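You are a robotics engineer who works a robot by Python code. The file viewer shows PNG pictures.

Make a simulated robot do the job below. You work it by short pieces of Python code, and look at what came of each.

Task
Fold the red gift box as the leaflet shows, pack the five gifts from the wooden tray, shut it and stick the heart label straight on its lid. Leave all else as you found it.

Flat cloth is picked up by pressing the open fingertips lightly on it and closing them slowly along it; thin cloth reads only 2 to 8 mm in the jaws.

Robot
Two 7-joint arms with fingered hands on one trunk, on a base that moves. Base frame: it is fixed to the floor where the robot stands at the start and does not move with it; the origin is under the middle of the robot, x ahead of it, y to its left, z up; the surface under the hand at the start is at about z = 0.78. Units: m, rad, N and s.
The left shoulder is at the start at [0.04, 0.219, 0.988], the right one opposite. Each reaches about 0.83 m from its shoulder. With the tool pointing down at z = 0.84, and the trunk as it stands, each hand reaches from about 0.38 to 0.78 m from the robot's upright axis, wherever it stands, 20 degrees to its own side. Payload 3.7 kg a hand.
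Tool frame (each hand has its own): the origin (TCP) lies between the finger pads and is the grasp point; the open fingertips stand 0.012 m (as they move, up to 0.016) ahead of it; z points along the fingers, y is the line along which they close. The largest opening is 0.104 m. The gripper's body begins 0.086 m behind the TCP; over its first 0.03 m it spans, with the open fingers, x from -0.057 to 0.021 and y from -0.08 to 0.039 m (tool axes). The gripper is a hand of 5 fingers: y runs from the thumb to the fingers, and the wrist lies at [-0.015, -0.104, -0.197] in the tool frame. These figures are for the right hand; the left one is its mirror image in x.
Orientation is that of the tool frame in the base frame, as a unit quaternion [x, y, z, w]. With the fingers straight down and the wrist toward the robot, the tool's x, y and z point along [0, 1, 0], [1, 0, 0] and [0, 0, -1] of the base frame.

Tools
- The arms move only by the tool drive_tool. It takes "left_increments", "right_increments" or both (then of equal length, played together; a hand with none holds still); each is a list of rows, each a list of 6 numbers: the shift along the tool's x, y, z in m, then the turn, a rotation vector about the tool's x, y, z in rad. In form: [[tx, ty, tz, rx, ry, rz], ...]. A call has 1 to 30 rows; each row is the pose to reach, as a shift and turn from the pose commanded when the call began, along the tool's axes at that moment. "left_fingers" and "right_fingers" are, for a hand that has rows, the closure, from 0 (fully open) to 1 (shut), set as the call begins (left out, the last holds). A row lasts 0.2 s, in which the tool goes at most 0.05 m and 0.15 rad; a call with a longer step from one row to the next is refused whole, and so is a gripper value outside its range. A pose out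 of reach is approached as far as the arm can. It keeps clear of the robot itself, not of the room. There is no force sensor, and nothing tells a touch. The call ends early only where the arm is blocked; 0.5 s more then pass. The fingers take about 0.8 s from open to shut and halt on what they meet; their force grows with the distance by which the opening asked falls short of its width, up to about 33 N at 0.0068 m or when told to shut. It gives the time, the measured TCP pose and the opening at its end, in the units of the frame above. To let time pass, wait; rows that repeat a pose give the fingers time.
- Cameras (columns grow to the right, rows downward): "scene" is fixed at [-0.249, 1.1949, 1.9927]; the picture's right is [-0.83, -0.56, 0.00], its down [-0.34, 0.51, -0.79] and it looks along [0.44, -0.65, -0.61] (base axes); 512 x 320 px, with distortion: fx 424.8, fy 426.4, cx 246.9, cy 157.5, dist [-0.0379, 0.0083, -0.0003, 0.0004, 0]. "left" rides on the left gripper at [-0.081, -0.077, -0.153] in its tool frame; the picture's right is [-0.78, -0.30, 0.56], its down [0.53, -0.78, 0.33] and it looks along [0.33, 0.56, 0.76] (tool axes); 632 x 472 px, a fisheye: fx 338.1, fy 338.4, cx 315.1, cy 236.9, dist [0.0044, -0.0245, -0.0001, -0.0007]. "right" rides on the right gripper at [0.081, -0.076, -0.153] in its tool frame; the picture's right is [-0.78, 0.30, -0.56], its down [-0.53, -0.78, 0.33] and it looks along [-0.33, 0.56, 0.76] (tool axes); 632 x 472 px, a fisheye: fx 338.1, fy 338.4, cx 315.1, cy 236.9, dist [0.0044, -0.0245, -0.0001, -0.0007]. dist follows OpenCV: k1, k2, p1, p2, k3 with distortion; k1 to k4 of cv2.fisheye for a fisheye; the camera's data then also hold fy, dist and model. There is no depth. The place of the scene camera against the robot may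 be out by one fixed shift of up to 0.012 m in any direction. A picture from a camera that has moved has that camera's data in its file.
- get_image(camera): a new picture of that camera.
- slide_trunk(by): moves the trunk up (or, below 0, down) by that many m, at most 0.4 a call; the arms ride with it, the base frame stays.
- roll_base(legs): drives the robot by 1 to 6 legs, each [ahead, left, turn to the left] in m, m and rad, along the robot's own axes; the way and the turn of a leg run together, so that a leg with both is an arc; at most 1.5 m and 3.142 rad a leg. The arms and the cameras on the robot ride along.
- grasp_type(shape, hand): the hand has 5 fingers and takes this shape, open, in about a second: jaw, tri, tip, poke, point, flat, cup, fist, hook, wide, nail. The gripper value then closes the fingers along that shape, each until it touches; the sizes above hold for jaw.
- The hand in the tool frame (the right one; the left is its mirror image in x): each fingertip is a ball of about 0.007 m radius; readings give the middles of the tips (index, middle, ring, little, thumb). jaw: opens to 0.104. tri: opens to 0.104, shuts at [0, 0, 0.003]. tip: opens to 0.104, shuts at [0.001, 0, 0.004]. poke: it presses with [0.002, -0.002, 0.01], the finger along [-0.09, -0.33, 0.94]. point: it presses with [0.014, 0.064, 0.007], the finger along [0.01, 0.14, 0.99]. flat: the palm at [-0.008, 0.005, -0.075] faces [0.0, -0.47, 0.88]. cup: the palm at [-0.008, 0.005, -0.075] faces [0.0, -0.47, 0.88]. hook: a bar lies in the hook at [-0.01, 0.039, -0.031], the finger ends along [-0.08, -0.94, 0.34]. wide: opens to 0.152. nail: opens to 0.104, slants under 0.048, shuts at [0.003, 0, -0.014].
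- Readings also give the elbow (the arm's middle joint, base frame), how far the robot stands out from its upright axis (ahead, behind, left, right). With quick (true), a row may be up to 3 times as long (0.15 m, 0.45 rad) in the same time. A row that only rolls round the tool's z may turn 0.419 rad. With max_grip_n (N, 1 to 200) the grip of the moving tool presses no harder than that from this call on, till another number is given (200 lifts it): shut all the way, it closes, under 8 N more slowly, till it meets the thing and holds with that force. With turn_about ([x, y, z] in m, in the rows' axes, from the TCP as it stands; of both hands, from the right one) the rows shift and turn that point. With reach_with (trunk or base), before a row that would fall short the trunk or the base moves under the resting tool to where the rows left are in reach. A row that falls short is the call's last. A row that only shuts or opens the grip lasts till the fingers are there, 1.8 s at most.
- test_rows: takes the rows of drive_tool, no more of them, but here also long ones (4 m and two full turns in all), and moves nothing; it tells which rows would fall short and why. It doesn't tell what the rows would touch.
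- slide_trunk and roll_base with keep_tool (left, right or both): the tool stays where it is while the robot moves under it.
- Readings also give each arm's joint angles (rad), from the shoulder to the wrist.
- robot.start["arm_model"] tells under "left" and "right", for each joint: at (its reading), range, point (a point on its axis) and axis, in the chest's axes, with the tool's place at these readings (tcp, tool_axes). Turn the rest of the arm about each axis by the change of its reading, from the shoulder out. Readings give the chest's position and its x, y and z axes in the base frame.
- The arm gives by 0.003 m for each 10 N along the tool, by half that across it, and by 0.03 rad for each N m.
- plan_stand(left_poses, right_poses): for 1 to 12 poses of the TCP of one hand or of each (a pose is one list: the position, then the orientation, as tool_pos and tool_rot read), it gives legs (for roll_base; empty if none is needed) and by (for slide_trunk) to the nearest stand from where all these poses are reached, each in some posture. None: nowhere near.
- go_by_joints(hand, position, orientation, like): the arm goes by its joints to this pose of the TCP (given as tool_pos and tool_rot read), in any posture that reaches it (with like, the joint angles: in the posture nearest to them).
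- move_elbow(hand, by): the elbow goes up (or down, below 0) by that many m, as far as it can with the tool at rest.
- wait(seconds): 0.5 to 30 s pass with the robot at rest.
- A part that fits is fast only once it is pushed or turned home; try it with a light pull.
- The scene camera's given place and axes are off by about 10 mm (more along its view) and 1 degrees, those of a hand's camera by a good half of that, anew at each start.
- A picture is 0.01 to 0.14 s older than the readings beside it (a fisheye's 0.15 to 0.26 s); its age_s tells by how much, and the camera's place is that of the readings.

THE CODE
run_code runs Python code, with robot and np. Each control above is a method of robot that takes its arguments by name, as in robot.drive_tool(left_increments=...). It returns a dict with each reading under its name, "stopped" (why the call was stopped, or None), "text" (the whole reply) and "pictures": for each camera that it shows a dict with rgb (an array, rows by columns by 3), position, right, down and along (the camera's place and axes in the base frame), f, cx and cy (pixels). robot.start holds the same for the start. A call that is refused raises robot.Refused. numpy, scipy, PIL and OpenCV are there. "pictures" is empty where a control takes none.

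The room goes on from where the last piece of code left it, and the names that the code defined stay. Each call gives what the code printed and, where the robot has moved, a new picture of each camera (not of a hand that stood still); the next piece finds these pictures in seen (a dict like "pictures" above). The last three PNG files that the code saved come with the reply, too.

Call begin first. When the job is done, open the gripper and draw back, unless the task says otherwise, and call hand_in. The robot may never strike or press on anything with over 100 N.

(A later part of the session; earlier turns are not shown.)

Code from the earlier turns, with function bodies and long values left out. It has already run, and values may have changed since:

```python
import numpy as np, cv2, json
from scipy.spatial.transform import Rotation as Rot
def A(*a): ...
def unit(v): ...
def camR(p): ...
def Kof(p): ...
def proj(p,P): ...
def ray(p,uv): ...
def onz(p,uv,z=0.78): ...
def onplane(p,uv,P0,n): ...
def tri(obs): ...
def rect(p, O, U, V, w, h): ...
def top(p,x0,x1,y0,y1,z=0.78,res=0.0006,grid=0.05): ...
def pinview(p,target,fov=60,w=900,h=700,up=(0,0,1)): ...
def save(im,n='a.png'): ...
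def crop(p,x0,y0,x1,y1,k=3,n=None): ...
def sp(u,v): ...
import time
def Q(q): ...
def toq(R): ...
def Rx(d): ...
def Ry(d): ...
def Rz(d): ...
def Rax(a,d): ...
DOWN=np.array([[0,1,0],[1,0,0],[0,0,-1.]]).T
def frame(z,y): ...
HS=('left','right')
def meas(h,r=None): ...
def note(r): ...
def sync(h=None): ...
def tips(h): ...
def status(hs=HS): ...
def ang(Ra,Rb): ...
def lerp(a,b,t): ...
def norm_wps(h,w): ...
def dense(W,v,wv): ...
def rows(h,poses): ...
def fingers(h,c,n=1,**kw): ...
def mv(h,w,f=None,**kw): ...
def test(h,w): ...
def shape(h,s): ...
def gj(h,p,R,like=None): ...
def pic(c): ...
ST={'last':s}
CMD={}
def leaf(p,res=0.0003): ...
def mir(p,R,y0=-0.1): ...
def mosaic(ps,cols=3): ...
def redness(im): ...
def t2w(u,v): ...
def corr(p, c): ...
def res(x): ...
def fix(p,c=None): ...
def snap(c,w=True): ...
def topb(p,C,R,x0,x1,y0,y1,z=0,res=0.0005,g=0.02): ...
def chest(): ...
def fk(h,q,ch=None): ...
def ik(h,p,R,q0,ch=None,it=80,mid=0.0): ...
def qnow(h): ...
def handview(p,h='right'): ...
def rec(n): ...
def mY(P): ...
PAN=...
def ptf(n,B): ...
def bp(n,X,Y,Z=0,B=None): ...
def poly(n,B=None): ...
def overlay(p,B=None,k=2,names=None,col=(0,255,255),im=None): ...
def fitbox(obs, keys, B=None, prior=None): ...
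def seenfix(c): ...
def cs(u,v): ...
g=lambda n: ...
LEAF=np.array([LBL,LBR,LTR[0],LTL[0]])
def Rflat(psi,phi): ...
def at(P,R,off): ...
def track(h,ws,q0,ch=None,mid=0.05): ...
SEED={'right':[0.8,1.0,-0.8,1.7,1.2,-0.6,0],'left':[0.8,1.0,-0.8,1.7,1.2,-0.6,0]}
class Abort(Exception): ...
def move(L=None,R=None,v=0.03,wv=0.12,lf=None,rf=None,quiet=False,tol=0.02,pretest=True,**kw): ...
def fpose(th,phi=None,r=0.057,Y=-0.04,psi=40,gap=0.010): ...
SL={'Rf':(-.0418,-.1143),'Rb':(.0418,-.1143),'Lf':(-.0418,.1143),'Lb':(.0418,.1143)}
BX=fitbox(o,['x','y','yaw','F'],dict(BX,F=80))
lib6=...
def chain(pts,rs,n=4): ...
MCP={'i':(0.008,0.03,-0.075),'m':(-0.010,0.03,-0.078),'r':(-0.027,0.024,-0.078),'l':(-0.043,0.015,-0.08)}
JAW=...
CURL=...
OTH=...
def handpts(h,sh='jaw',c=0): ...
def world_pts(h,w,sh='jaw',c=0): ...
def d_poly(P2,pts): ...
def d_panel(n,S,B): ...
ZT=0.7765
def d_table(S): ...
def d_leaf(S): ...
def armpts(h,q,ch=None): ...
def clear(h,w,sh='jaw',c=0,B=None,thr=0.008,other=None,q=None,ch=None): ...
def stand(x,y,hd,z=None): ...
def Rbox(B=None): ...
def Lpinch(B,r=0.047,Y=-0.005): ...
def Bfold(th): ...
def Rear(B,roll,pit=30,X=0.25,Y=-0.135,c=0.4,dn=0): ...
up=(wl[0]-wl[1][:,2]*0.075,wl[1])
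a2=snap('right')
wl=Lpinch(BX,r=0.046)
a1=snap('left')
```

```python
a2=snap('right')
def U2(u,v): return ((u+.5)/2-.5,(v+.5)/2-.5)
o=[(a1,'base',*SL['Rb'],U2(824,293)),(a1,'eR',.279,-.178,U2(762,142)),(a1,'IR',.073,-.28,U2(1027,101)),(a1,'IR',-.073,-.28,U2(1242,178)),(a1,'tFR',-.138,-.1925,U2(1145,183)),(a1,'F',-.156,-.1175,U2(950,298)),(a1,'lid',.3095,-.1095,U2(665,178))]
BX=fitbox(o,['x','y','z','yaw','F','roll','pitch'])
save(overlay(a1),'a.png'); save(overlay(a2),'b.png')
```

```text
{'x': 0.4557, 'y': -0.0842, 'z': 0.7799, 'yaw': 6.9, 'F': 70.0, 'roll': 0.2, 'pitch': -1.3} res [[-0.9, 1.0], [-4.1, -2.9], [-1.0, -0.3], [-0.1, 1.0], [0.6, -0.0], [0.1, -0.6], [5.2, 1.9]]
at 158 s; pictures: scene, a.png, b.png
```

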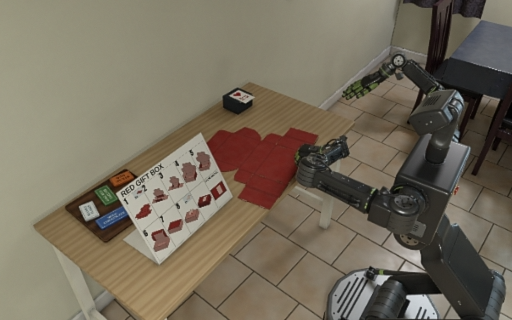

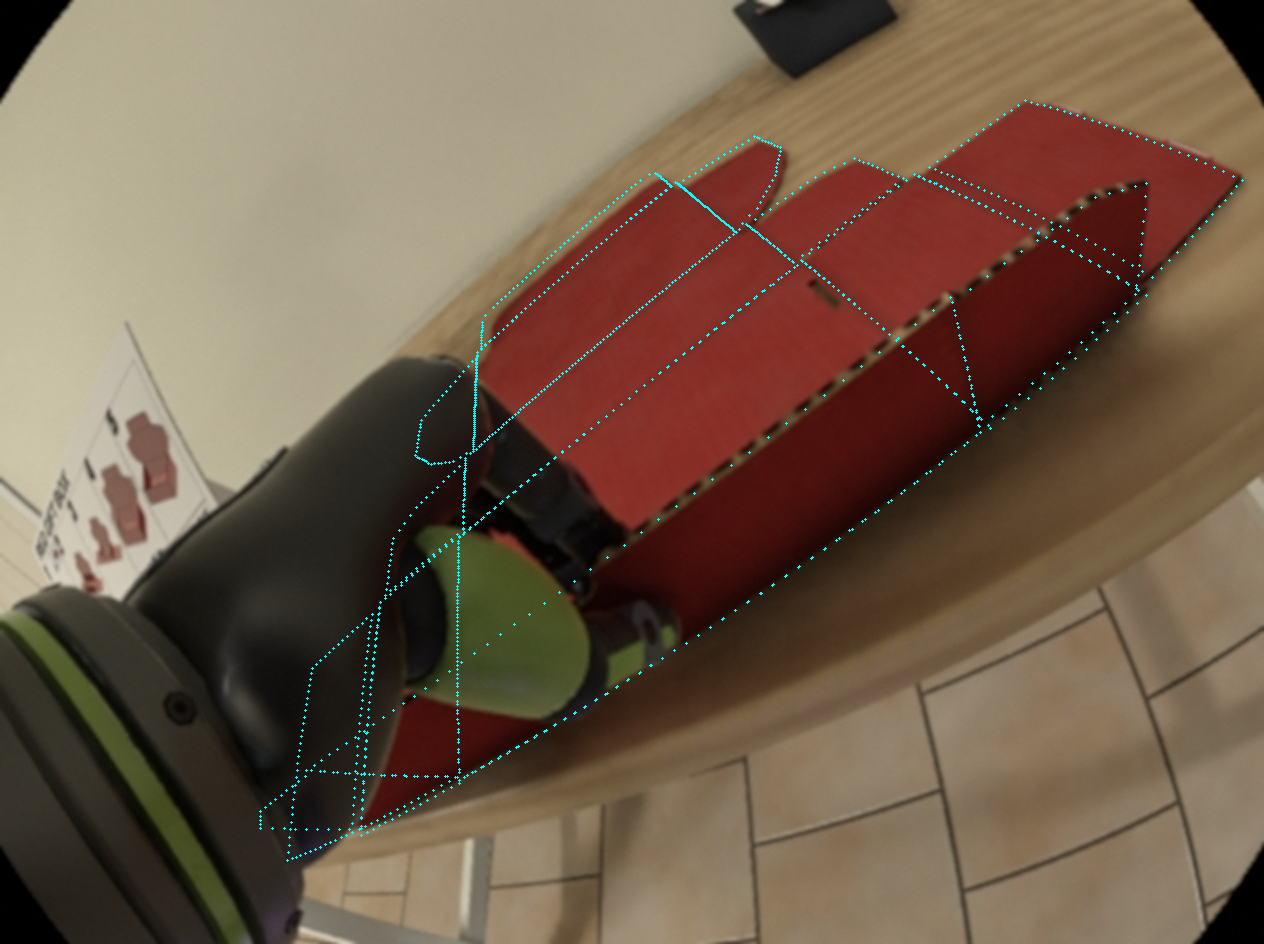

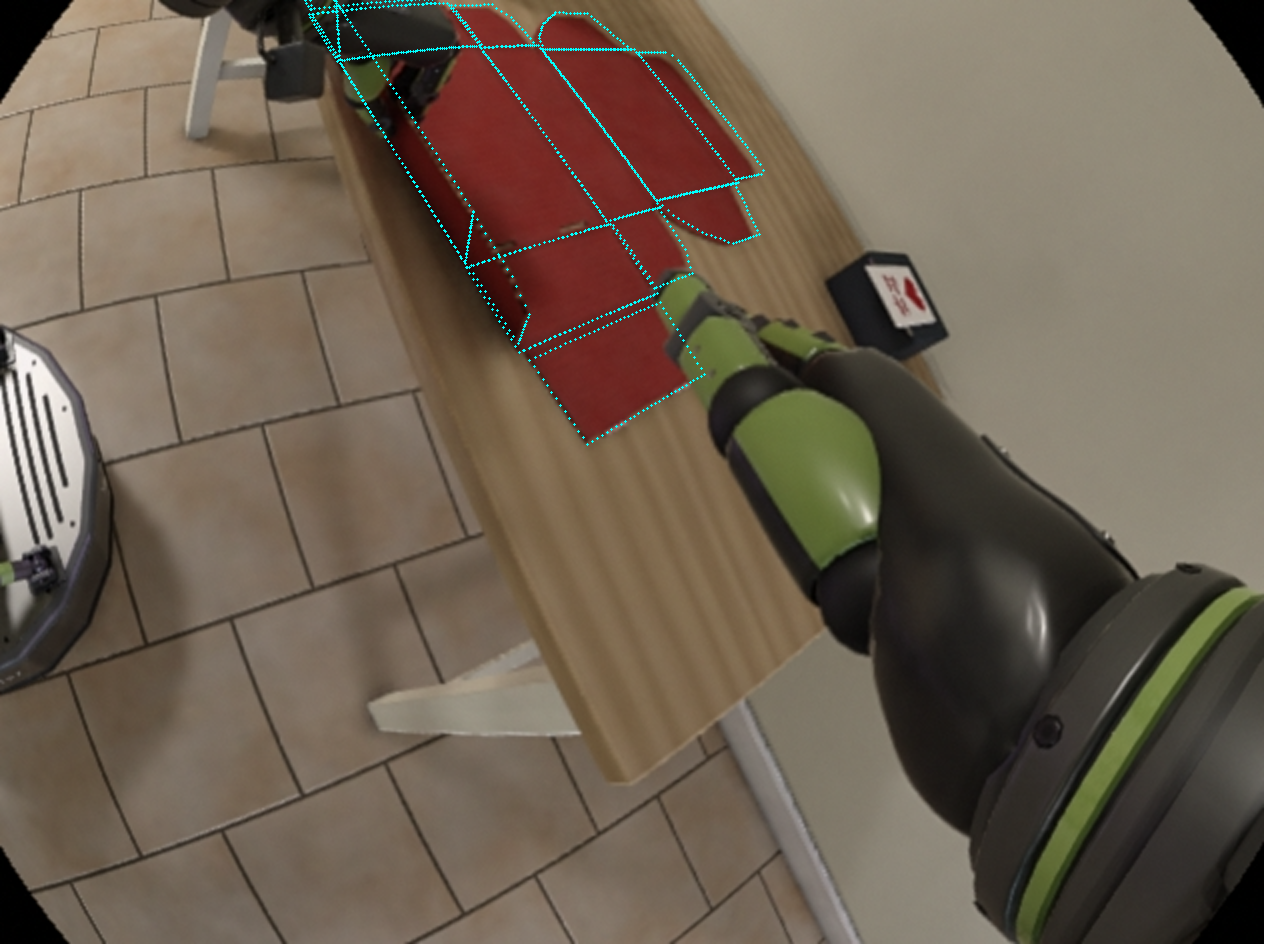

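```python
BX.update(z=0.779,roll=0,pitch=0)
def carry(h,B0,B1,w=None,dz=0):
    w=w or CMD[h]; R0,t0=ptf('base',B0); R1,t1=ptf('base',B1); D=R1@R0.T
    return (t1+D@(w[0]-t0)+A(0,0,dz),D@w[1])
def slide(h,x,y,yaw,n=None,v=0.015,wv=0.06,dz=0):
    global BX
    B1=dict(BX,x=x,y=y,yaw=yaw); n=n or max(1,int(abs(yaw-BX['yaw'])/5))
    ws=[carry(h,BX,{k:BX[k]+(B1[k]-BX[k])*(i+1)/n for k in BX},dz=dz) for i in range(n)]
    mv(h,ws,v=v,wv=wv); BX=B1
slide('left',0.435,-0.12,2,dz=0.001)
slide('left',0.435,-0.12,-42)
a1=snap('left'); a2=snap('right'); save(mosaic([overlay(a1,k=1),overlay(a2,k=1)],2))
```

```text
left pos [ 0.3412 -0.1276  0.8243] err mm [1.1 0.7 1.3] ang [ 0.1  0.  -0.2] w 0.0003 q [ 1.51 -0.04 -1.81  1.61  0.51 -1.47  1.78] el [0.19 0.18 1.04]
left pos [ 0.3635 -0.0598  0.8242] err mm [2.5 0.2 1.2] ang [-0.  -0.   0.2] w 0.0003 q [ 1.64  0.41 -1.99  1.72  0.54 -0.46  1.27] el [0.17 0.33 1.09]
at 163 s; pictures: scene, left, a.png
```

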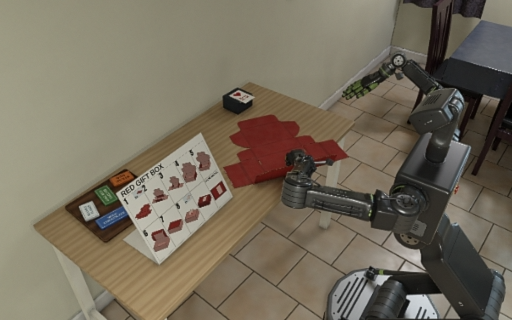

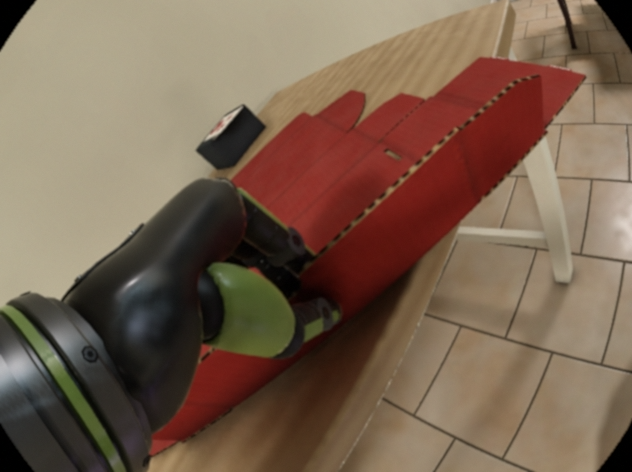

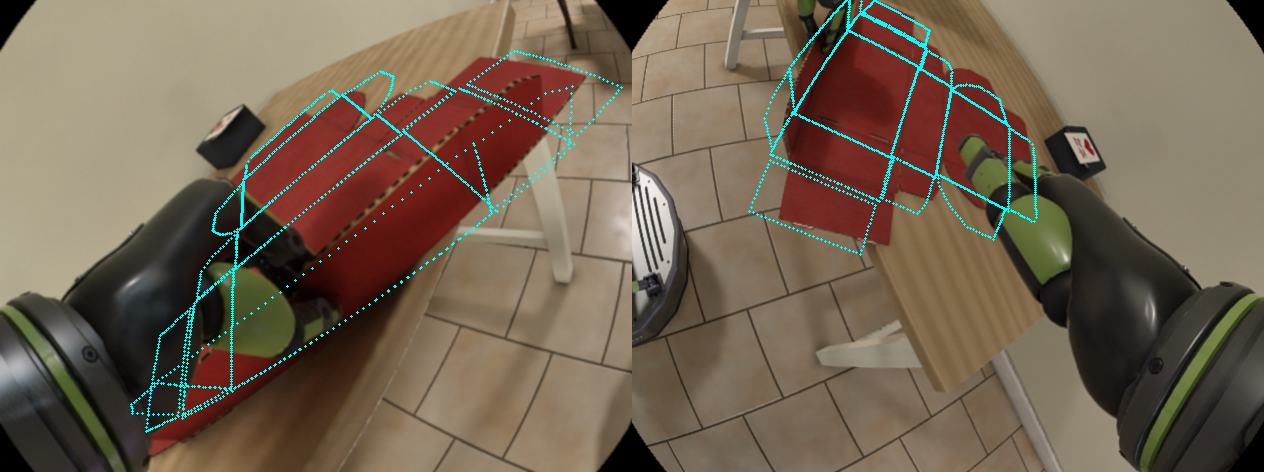

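```python
BX.update(x=0.441,y=-0.112,yaw=-34,F=76)
slide('left',0.432,-0.11,-65); 
slide('left',0.43,-0.10,-92.6)
a1=snap('left'); a2=snap('right'); save(overlay(a1),'a.png'); save(overlay(a2),'b.png')
```

```text
left pos [ 0.391  -0.0226  0.8245] err mm [0.8 1.7 1.5] ang [-0.1  0.   0.3] w 0.0003 q [ 1.83  0.24 -2.46  1.26  0.52  0.56  1.26] el [0.17 0.28 1.14]
Traceback (most recent call last):
  File "code35", line 3, in <module>
    slide('left',0.43,-0.10,-92.6)
    ~~~~~^^^^^^^^^^^^^^^^^^^^^^^^^
  File "code34", line 9, in slide
    mv(h,ws,v=v,wv=wv); BX=B1
    ~~^^^^^^^^^^^^^^^^
Abort: TEST (rows from 0 of 10): left hand would fall short: row 9, 10 (row 9: the arm is stretched; short by 0.005 m and 0.035 rad; no clear posture reaches the last pose from here; it does with the base 0.1 m ahead and 0.0 to the left; it does with the tool turned by [0.262, -0.436, 0.122] rad about the base axes; with reach_with the robot looks for a place from which the rows are in reach)
left fingertips at the last pose, as now bent (base frame): [[0.426, -0.008, 0.82], [0.444, -0.011, 0.821], [0.46, -0.011, 0.823], [0.476
at 166 s; pictures: scene, left
```

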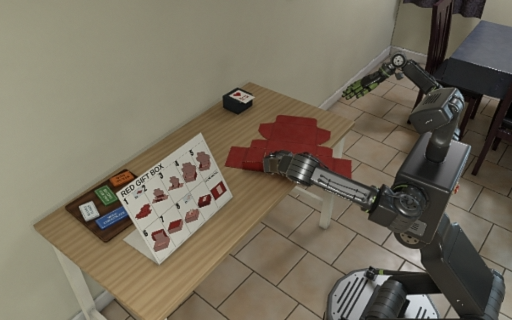

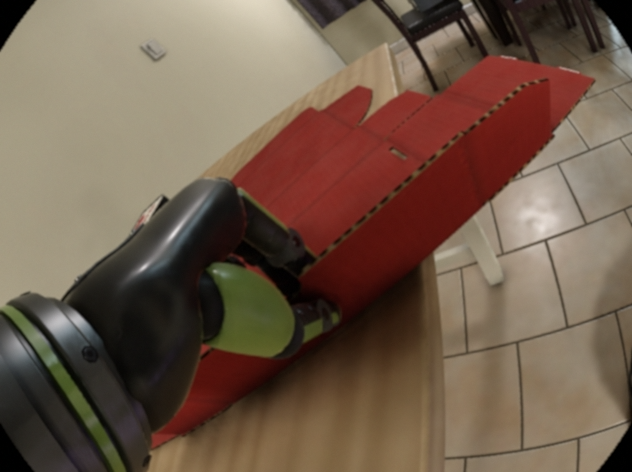

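```python
def roll(legs,keep=None):
    a=dict(legs=legs)
    if keep: a['keep_tool']=keep
    r=note(robot.roll_base(**a)); print('robot',r['robot x, y, heading'],r['stopped'],[l for l in r['text'].split('\n') if not l.startswith(('left_','right_','chest','trunk','robot','stands','t:'))]); 
    if keep: status([keep] if keep!='both' else HS)
    sync()
roll([[0.07,-0.07,0]],keep='left')
slide('left',0.43,-0.10,-92.6)
a1=snap('left'); a2=snap('right'); save(overlay(a1),'a.png'); save(overlay(a2),'b.png')
```

```text
robot [-0.1025, -0.0675, 0.004] None []
left pos [ 0.3921 -0.0229  0.8248] err mm [1.9 1.4 1.8] ang [-0.2  0.1  0.1] w 0.0003 q [ 1.93  0.53 -2.48  1.65  0.47  0.44  1.12] el [0.21 0.3  1.16]
left pos [ 0.434  -0.003   0.8256] err mm [-1.   1.3  0.8] ang [ 0.2  0.1 -0.1] w 0.0003 q [ 1.68  0.35 -2.28  0.94  0.03  1.22  1.26] el [0.24 0.25 1.1 ]
at 172 s; pictures: scene, right, left, a.png, b.png
```

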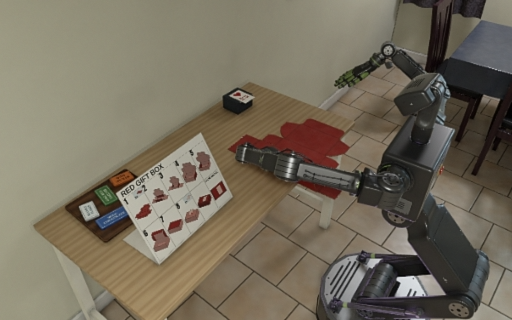

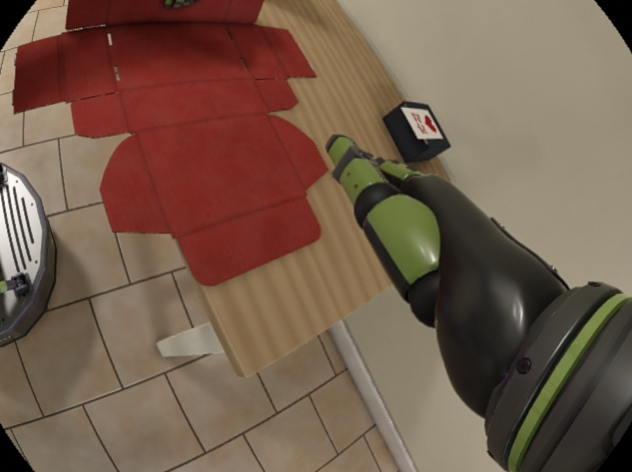

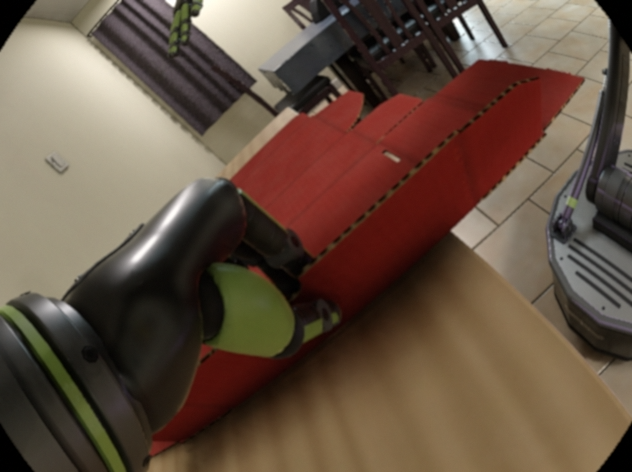

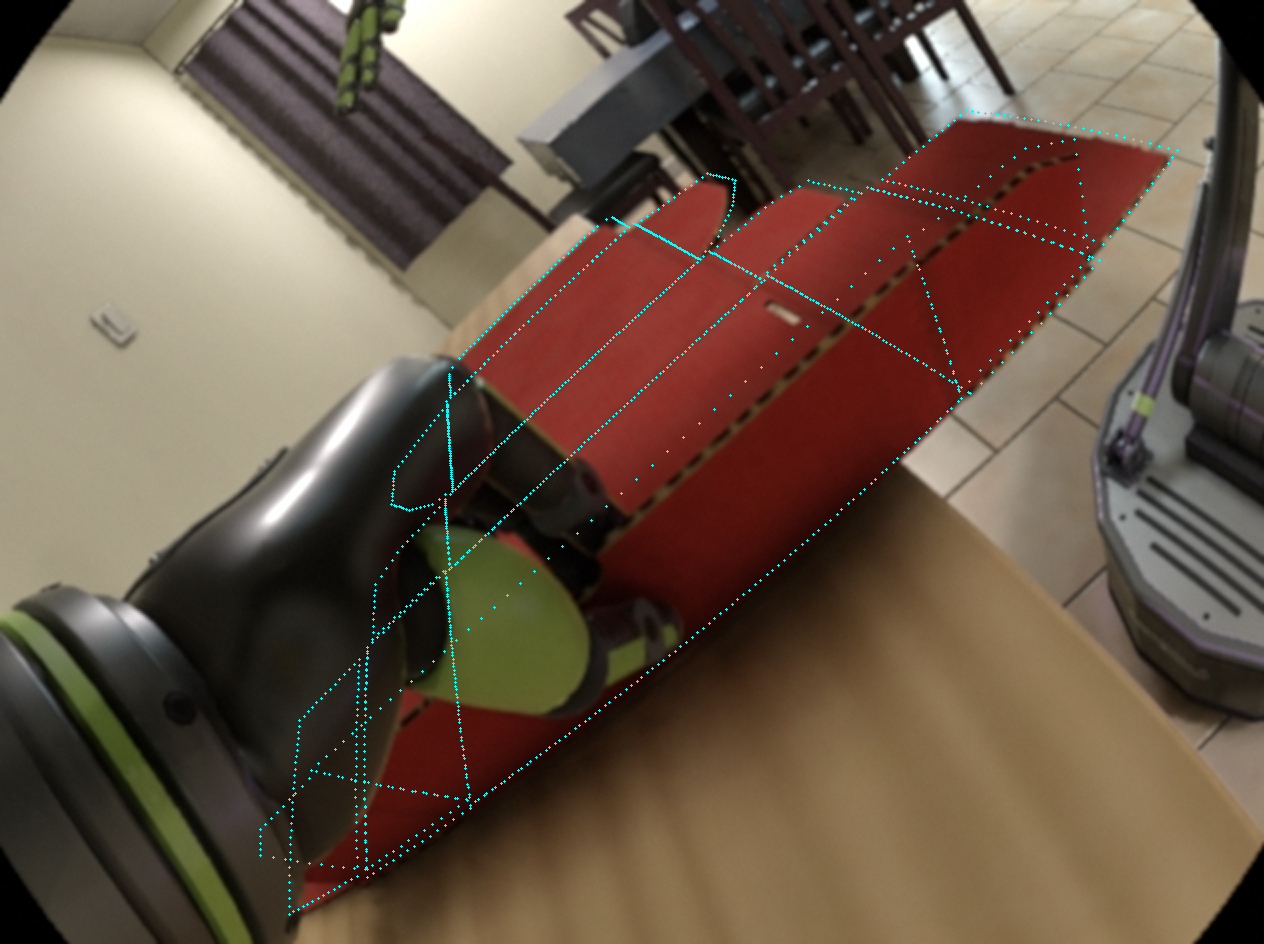

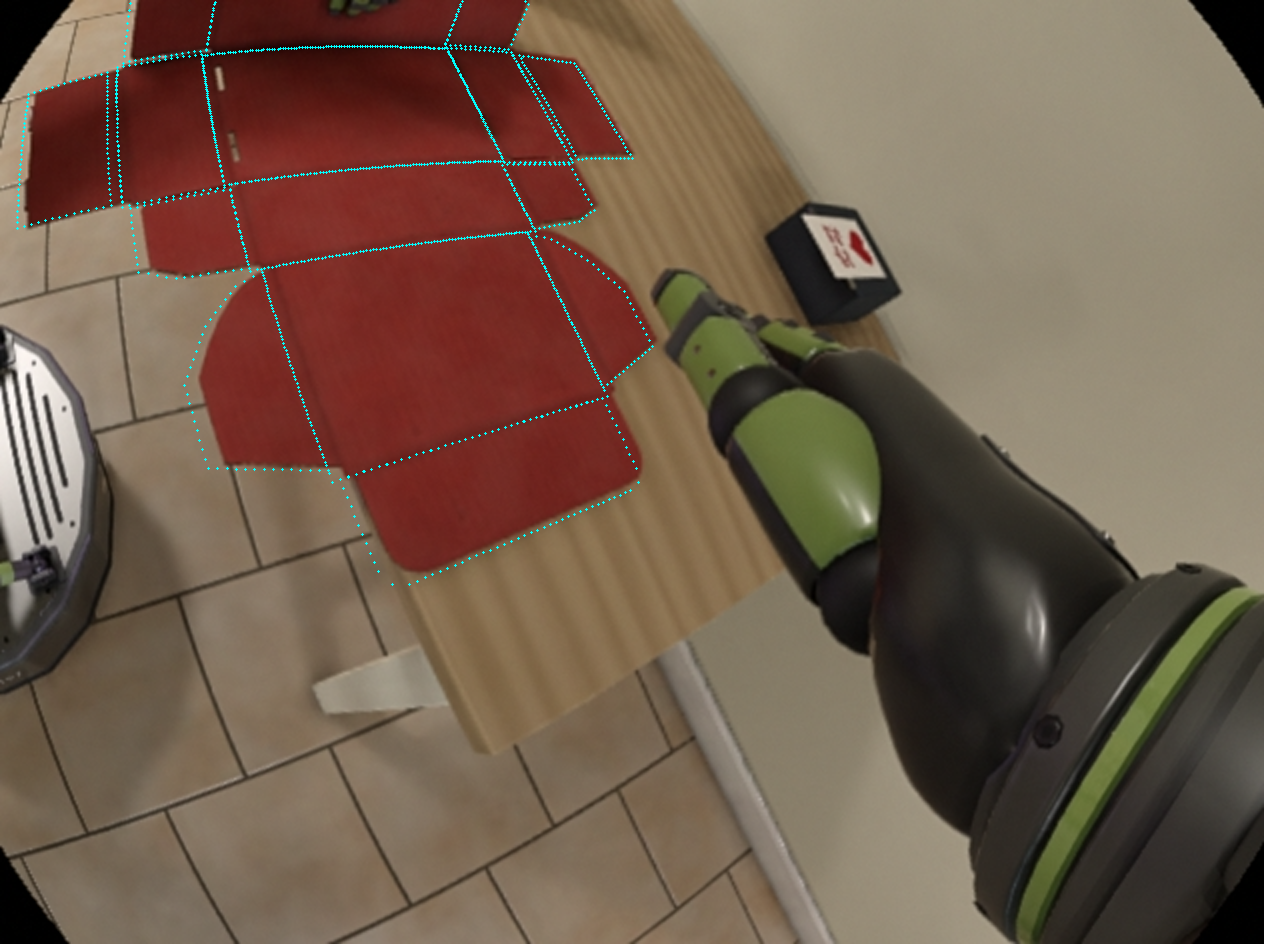

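```python
lib7=r'''
from scipy.optimize import minimize
def masks(p):
    if 'mask' in p: return p['mask']
    f=cv2.GaussianBlur(p['rgb'].astype(np.float32),(0,0),0.6); r,g,b=f[...,0],f[...,1],f[...,2]
    red=np.clip(((r-g)/(r+g+6)-0.20)/0.16,0,1)*(r>22)
    unk=((red<0.5)&((f.max(2)<75)|(g>r+2)&(g>b+18)))
    unk=cv2.dilate(cv2.morphologyEx(unk.astype(np.uint8),cv2.MORPH_OPEN,np.ones((3,3),np.uint8)),np.ones((5,5),np.uint8))>0
    p['mask']=(red.astype(np.float32),(~unk).astype(np.float32)); return p['mask']
DENS={}
for n in PAN:
    P=A(PAN[n][3]); DENS[n]=np.vstack([np.linspace(a,b,max(1,int(np.linalg.norm(a-b)/0.02)),endpoint=False) for a,b in zip(P,np.roll(P,-1,0))])
def render(p,B):
    m=np.zeros(p['rgb'].shape[:2],np.uint8)
    for n in PAN:
        R,t=ptf(n,B); uv=proj(p,t+DENS[n]@R[:,:2].T)
        cv2.fillPoly(m,[np.clip(np.round(uv*16),-30000,30000).astype(np.int32)],255,cv2.LINE_AA,4)
    return m.astype(np.float32)/255
def autofit(ps,keys,B=None,sig=(5,2,1),pw=1.0):
    B=dict(B or BX); sc=A([0.001 if k in ('x','y','z') else (0.3 if k in('yaw','pitch','roll') else 1) for k in keys]); x0=A([B.get(k,0) for k in keys]); x=np.zeros(len(keys))
    for sg in sig:
        def rs(x):
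            b=dict(B); b.update(zip(keys,x0+x*sc)); o=[]
            for p in ps:
                red,kn=masks(p); o.append(cv2.GaussianBlur((render(p,b)-red)*kn,(0,0),sg)[::2,::2].ravel())
            return np.r_[np.concatenate(o),x*0.03*pw]
        for it in range(5):
            r0=rs(x); st=max(0.7,sg*0.4); J=np.array([(rs(x+st*e)-rs(x-st*e))/(2*st) for e in np.eye(len(x))]).T
            w=1/(1+(r0/0.35)**2); H=J.T@(J*w[:,None]); dx=-np.linalg.solve(H+1e-3*np.eye(len(x)),J.T@(w*r0)); x+=np.clip(dx,-8,8)
            if np.abs(dx).max()<0.15: break
    B.update(zip(keys,map(float,x0+x*sc))); sd=np.sqrt(np.diag(np.linalg.inv(H)))*sc
    print('fit',' '.join('%s=%.4f'%(k,B[k]) if k in ('x','y','z') else '%s=%.1f(%.1f)'%(k,B[k],s_) for k,s_ in zip(keys,sd)))
    return B
def look(keys=None,cams=('left','right'),k=2,B=None,names=None):
    global BX,PL,PR,PS_
    note(robot.wait(seconds=0.5)); ps=[snap(c,False) for c in cams]
    for c,p in zip(cams,ps): globals()[{'left':'PL','right':'PR','scene':'PS_'}[c]]=p
    if keys: BX=autofit(ps,keys,B)
    elif B: BX=B
    for p,n in zip(ps,'abc'): save(overlay(p,k=k,names=names) if p['cam']!='scene' else overlay(p,k=5)[350:1150,850:1850],n+'.png')
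    return ps
'''
open('lib7.py','w').write(lib7); exec(lib7)
BX=autofit([a1,a2],['x','y','yaw','F'],dict(BX,F=70))
slide('left',0.424,-0.10,-93.5)
fingers('left',0.6,n=3,quiet=True)
move(L=[(CMD['left'][0]-CMD['left'][1][:,2]*0.09,None)],v=0.025)
t0=time.time(); look(['x','y','yaw','F']); print(time.time()-t0)
```

```text
fit x=0.4373 y=-0.0979 yaw=-91.8(0.1) F=64.5(5.1)
left pos [ 0.424  -0.0057  0.8245] err mm [-0.4  0.7 -0.3] ang [ 0.2 -0.2  0.1] w 0.0003 q [ 1.68  0.38 -2.24  1.   -0.02  1.2   1.26] el [0.24 0.25 1.1 ]
left pos [0.4341 0.0228 0.909 ] err mm [ 0.3  0.4 -0.5] ang [ 0.2 -0.2  0.2] w 0.0416 q [ 1.81  0.44 -2.17  0.98 -0.08  1.34  1.39] el [0.23 0.28 1.13]
fit x=0.4252 y=-0.0989 yaw=-93.2(0.1) F=61.3(4.9)
6.700145721435547
at 176 s; pictures: scene, left, a.png, b.png
```

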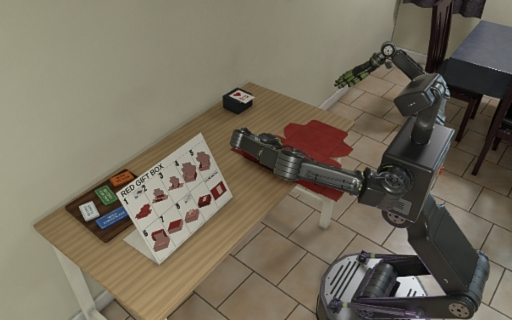

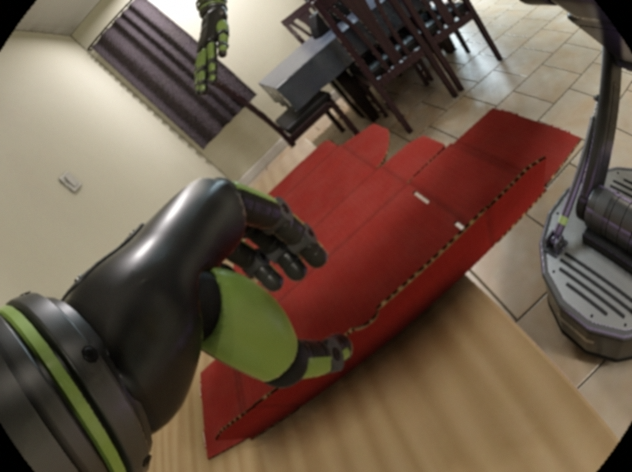

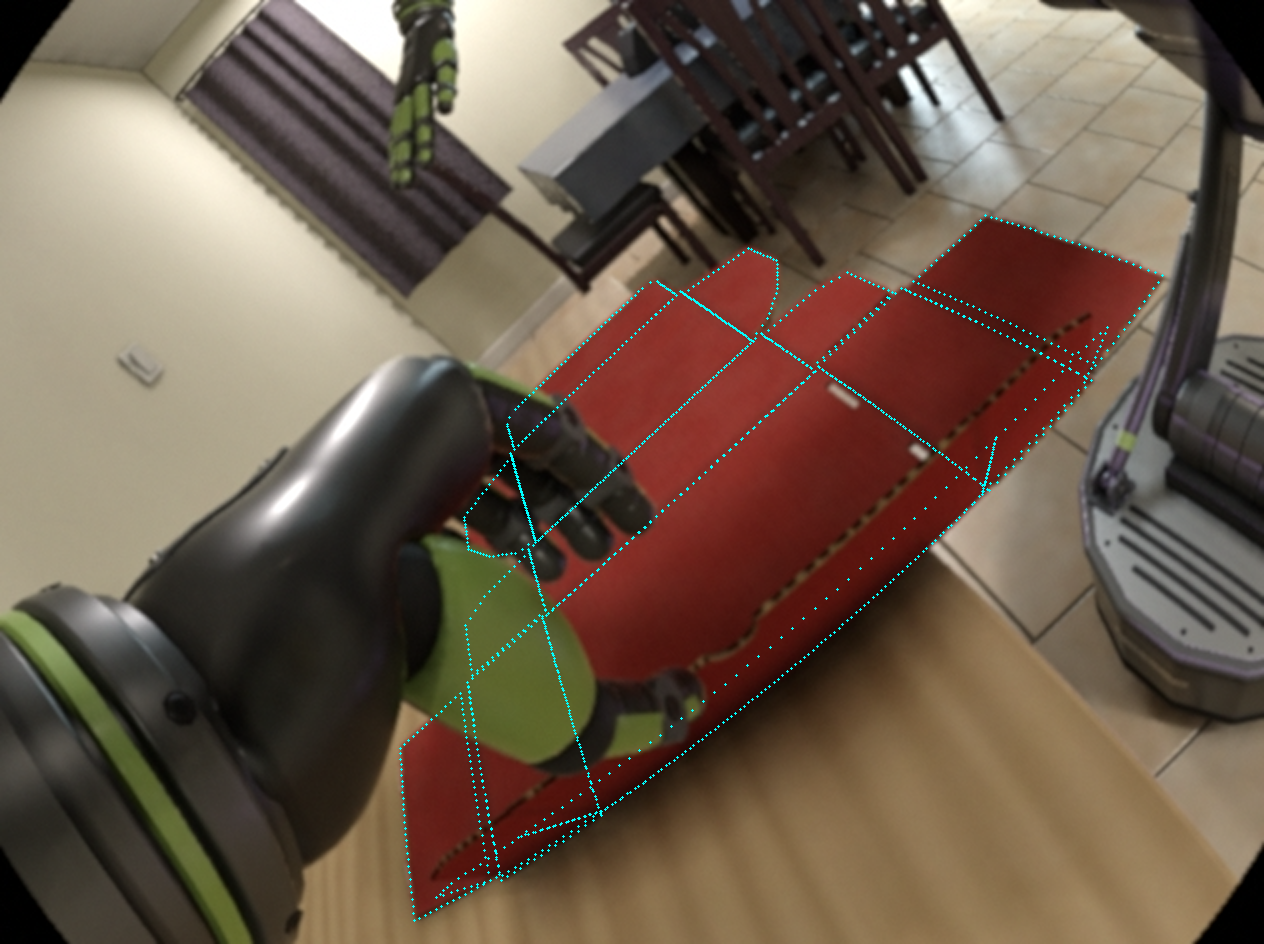

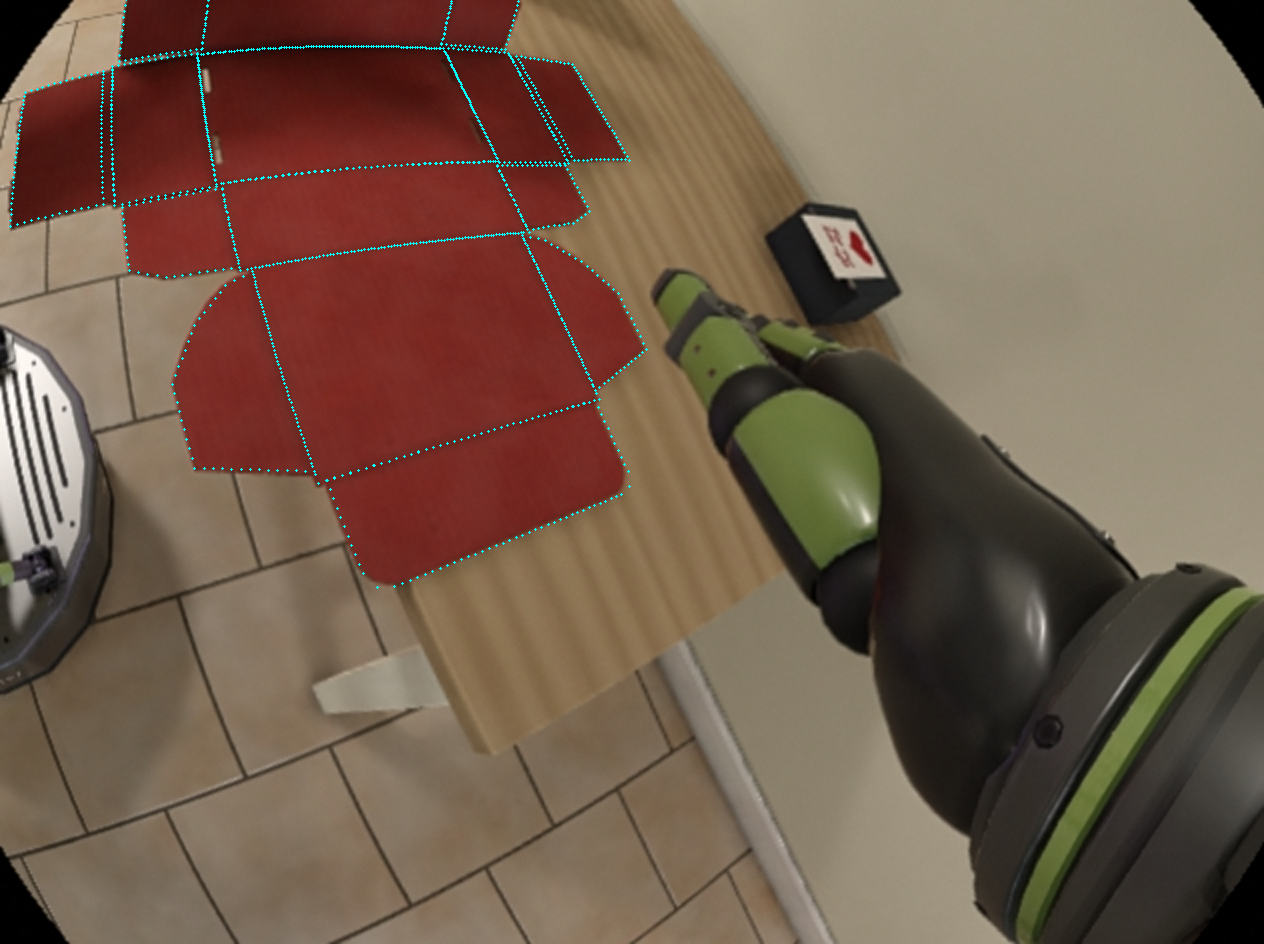

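```python
BX['F']=70
TIPM={'right':A(-0.011,0.108,-0.019),'left':A(0.011,0.108,-0.019)}
def Lflat(X,Y,phi=45,dz=0,dpsi=0): return at(bp('base',X,Y,0.009+dz),Rflat(BX['yaw']+dpsi,phi),TIPM['left'])
def Bf(th,k=12):
    return dict(BX,B=th,lid=k*min(1,max(th,0)/31))
def Bpush(th,X=0.205,Y=-0.125,psi=55,phi=0,gap=0.011,k=12):
    return at(bp('lid',X,Y,-gap,Bf(th,k)),Rflat(psi,phi),TIPM['right'])
wl=Lflat(-0.005,-0.03); OL=world_pts('left',wl,'flat')
ql,e=ik('left',*wl,SEED['left'],mid=0.05); print(ql,e, clear('left',wl,'flat',B=Bf(124),thr=0.03,q=ql))
qr=qnow('right')
for th,phi in ((-8,0),(0,0),(15,0),(30,0),(45,3),(60,6),(75,9),(90,12),(105,16),(124,22)):
    w=Bpush(th,phi=phi); qr,e=ik('right',*w,qr,mid=0.05); print(th,qr.round(2),round(e,4),clear('right',w,'flat',B=Bf(max(th,0)),q=qr,other=OL))
```

```text
[ 1.2416  0.4781 -1.2418  1.471   1.4853 -1.4394 -0.7033] 8.3444464351943e-06 i-base:5 i-TABLE:8 m-base:2 m-TABLE:5 r-base:8 r-TABLE:10 l-base:25 l-F:27 l-TABLE:28 t-F:12 palm-F:23 wrist-lid:26 wrist-flap:-16 cam-flap:7 arm-flap:-7
-8 [-0.34  0.4   0.47  1.83  1.6  -1.34 -1.35] 0.0 m-eR:2 r-eR:6 palm-eR:1
0 [-0.37  0.47  0.46  1.88  1.65 -1.3  -1.3 ] 0.0 i-eR:-8 m-eR:-10 r-lid:3 r-eR:-10 l-lid:1 l-eR:-7 palm-eR:-1
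15 [-0.39  0.53  0.49  1.98  1.68 -1.28 -1.19] 0.0 i-eR:5 m-eR:2
30 [-0.4   0.58  0.5   2.09  1.68 -1.25 -1.05] 0.0 i-eR:3 m-eR:2
45 [-0.39  0.66  0.48  2.21  1.63 -1.22 -0.86] 0.0 i-eR:2 m-eR:2
60 [-0.34  0.76  0.42  2.32  1.56 -1.18 -0.65] 0.0 i-eR:0 m-eR:2
75 [-0.25  0.89  0.3   2.41  1.47 -1.13 -0.43] 0.0 i-eR:-1 m-eR:2
90 [-0.07  1.03  0.06  2.47  1.36 -1.06 -0.18] 0.0 i-eR:-1 m-eR:2
105 [ 0.36  1.17 -0.43  2.49  1.23 -0.99  0.11] 0.0057 i-eR:-1 m-eR:2
124 [ 0.64  0.96 -0.69  2.49  1.1  -1.25  0.28] 0.0 i-eR:-1 m-eR:2
at 176 s; pictures: none, as the robot has not moved
```

```python
for X,phi in ((0.01,38),(0.02,33),(0.03,30),(0.035,27)):
    wl=Lflat(X,-0.03,phi); ql,e=ik('left',*wl,ql,mid=0.05); print(X,phi,ql.round(2),round(e,4), clear('left',wl,'flat',B=Bf(125),thr=0.03,q=ql))
wl=Lflat(0.03,-0.03,30,dz=0.08)
print(test('left',[(CMD['left'][0]+A(0,0,0.03),None),wl]))
```

```text
0.01 38 [ 1.18  0.49 -1.2   1.46  1.53 -1.35 -0.76] 0.0 i-base:4 i-TABLE:6 m-base:2 m-TABLE:5 r-base:7 r-TABLE:9 l-base:22 l-F:27 l-TABLE:24 t-F:3 palm-F:17 wrist-lid:28 wrist-flap:-6 cam-flap:20 arm-flap:-5
0.02 33 [ 1.12  0.5  -1.16  1.45  1.55 -1.29 -0.81] 0.0 i-base:3 i-TABLE:5 m-base:2 m-TABLE:5 r-base:6 r-TABLE:8 l-base:20 l-F:28 l-TABLE:22 t-F:-2 palm-F:11 wrist-flap:6 arm-flap:5
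0.03 30 [ 1.08  0.49 -1.13  1.44  1.56 -1.27 -0.84] 0.0 i-base:2 i-TABLE:5 m-base:2 m-B:28 m-TABLE:5 r-base:5 r-TABLE:8 l-base:18 l-TABLE:21 t-base:30 t-F:-3 palm-F:8 wrist-flap:10 arm-flap:9
0.035 27 [ 1.04  0.48 -1.1   1.43  1.57 -1.24 -0.87] 0.0 i-base:2 i-TABLE:4 m-base:2 m-B:23 m-TABLE:5 r-base:5 r-B:29 r-TABLE:7 l-base:16 l-TABLE:19 t-base:27 t-F:-7 palm-F:2 wrist-F:29 wrist-flap:20 arm-flap:18
every row is in reach
left fingertips at the last pose, as now bent (base frame): [[0.381, -0.046, 0.847], [0.398, -0.047, 0.847], [0.415, -0.048, 0.851], [0.43, -0.051, 0.863], [0.39, 0.011, 0.85]]
at 176 s; pictures: scene
```

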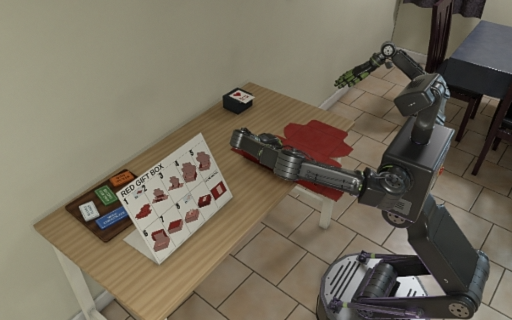

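```python
move(L=[(CMD['left'][0]+A(0,0,0.02),None)],quiet=True); shape('left','flat')
move(L=[Lflat(0.012,-0.03,38,dz=0.10),Lflat(0.012,-0.03,38,dz=0.012)],v=0.025)
def probe(h,ws,v=0.004):
    for w in ws:
        mv(h,[w],v=v,quiet=True); p,R=meas(h)
        print(np.round(CMD[h][0],4),'err',np.round((p-CMD[h][0])*1000,1),np.round(np.degrees(Rot.from_matrix(R@CMD[h][1].T).as_rotvec()),1),'tipz',tips(h)[:,2])
probe('left',[Lflat(0.012,-0.03,38,dz=d) for d in (0.004,0.0,-0.004,-0.008)])
```

```text
left pos [0.3911 0.0003 0.8003] err mm [ 1.4 -0.6  0.3] ang [ 0.1  0.1 -0.2] w 0.0962 q [ 1.86  0.4  -2.25  1.47 -0.74  0.76  2.1 ] el [0.23 0.26 1.15]
[0.3897 0.0009 0.792 ] err [ 0.1  1.  -0.5] [ 0.1  0.1 -0.2] tipz [0.7981 0.7912 0.7985 0.8137 0.828 ]
[0.3897 0.0009 0.788 ] err [ 0.3  1.1 -0.1] [-0.2  0.2 -0.1] tipz [0.7951 0.7902 0.7946 0.8105 0.8248]
[0.3897 0.0009 0.784 ] err [1.1 0.1 1.3] [-0.7 -0.  -0.1] tipz [0.7932 0.7887 0.7933 0.8088 0.8225]
[0.3897 0.0009 0.78  ] err [1.2 0.9 2.3] [-1.2 -0.5 -0.2] tipz [0.7909 0.7874 0.7913 0.8069 0.8197]
at 183 s; pictures: scene, left
```

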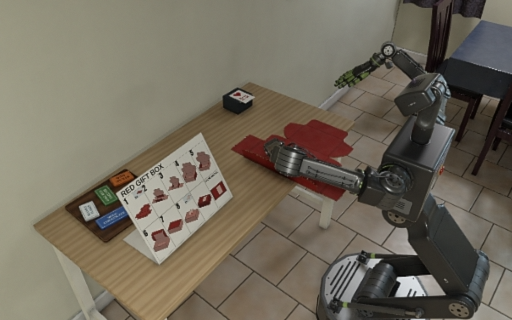

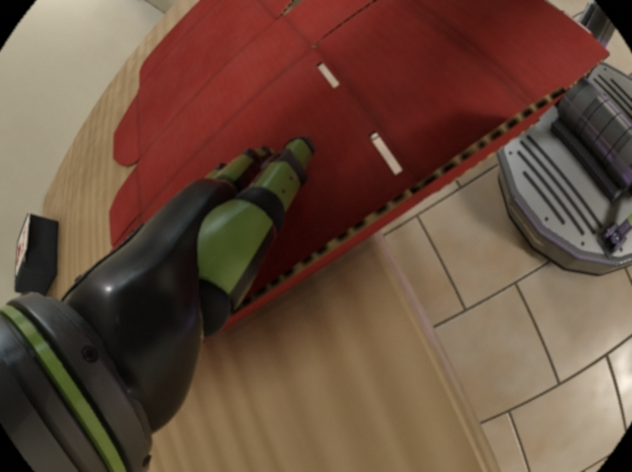

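```python
probe('left',[Lflat(0.012,-0.03,38,dz=d) for d in (-0.013,)])
w1=Bpush(0,gap=0.035); w0=Bpush(0,gap=0.035,Y=-0.225); pre=(w0[0]+A(-0.0,-0.03,0.13),w0[1])
for w in (pre,w0,w1): print(w[0],clear('right',w,'flat',thr=0.02))
print(test('right',[pre,w0,w1]))
```

```text
[0.3897 0.0009 0.775 ] err [ 1.4 -0.7  4.5] [-2.  -0.5  0.1] tipz [0.7895 0.7867 0.7899 0.8052 0.8177]
[ 0.1304 -0.3854  0.8065] 
[ 0.1304 -0.3554  0.6765] 
[ 0.2303 -0.361   0.6765] i-eR:14 m-eR:9 r-eR:13 l-eR:17 palm-eR:8
every row is in reach
right fingertips at the last pose, as now bent (base frame): [[0.263, -0.295, 0.737], [0.288, -0.298, 0.742], [0.301, -0.319, 0.745], [0.305, -0.352, 0.743], [0.214, -0.315, 0.743]]
at 184 s; pictures: scene
```

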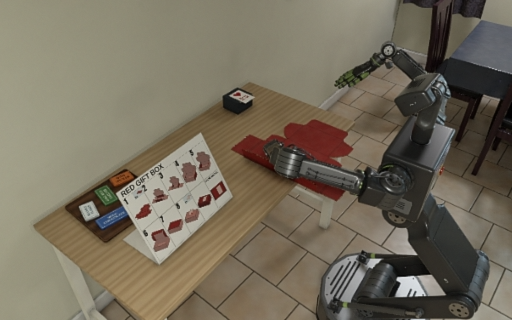

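```python
move(R=[pre,w0],v=0.035); move(R=[w1],v=0.025)
move(R=[Bpush(t) for t in (0,8,16,24,32,40,48)],v=0.012)
look(B=Bf(48))
```

```text
right pos [ 0.1308 -0.3563  0.6753] err mm [ 0.4 -0.9 -1.2] ang [-0.  -0.1 -0.1] w 0.0002 q [-0.6   0.24  0.65  1.97  1.65 -1.44 -1.5 ] el [-0.22 -0.38  0.81]
right pos [ 0.2312 -0.3619  0.6751] err mm [ 0.9 -0.9 -1.4] ang [ 0.  -0.1  0.1] w 0.0002 q [-0.31  0.35  0.5   1.8   1.56 -1.39 -1.38] el [-0.13 -0.41  0.79]
right pos [ 0.232  -0.3209  0.804 ] err mm [-0.5 -0.4 -2. ] ang [-0.3  0.2 -0. ] w 0.0002 q [-0.28  0.44  0.53  2.2   1.55 -1.42 -0.9 ] el [-0.12 -0.44  0.8 ]
at 193 s; pictures: scene, right, a.png, b.png
```

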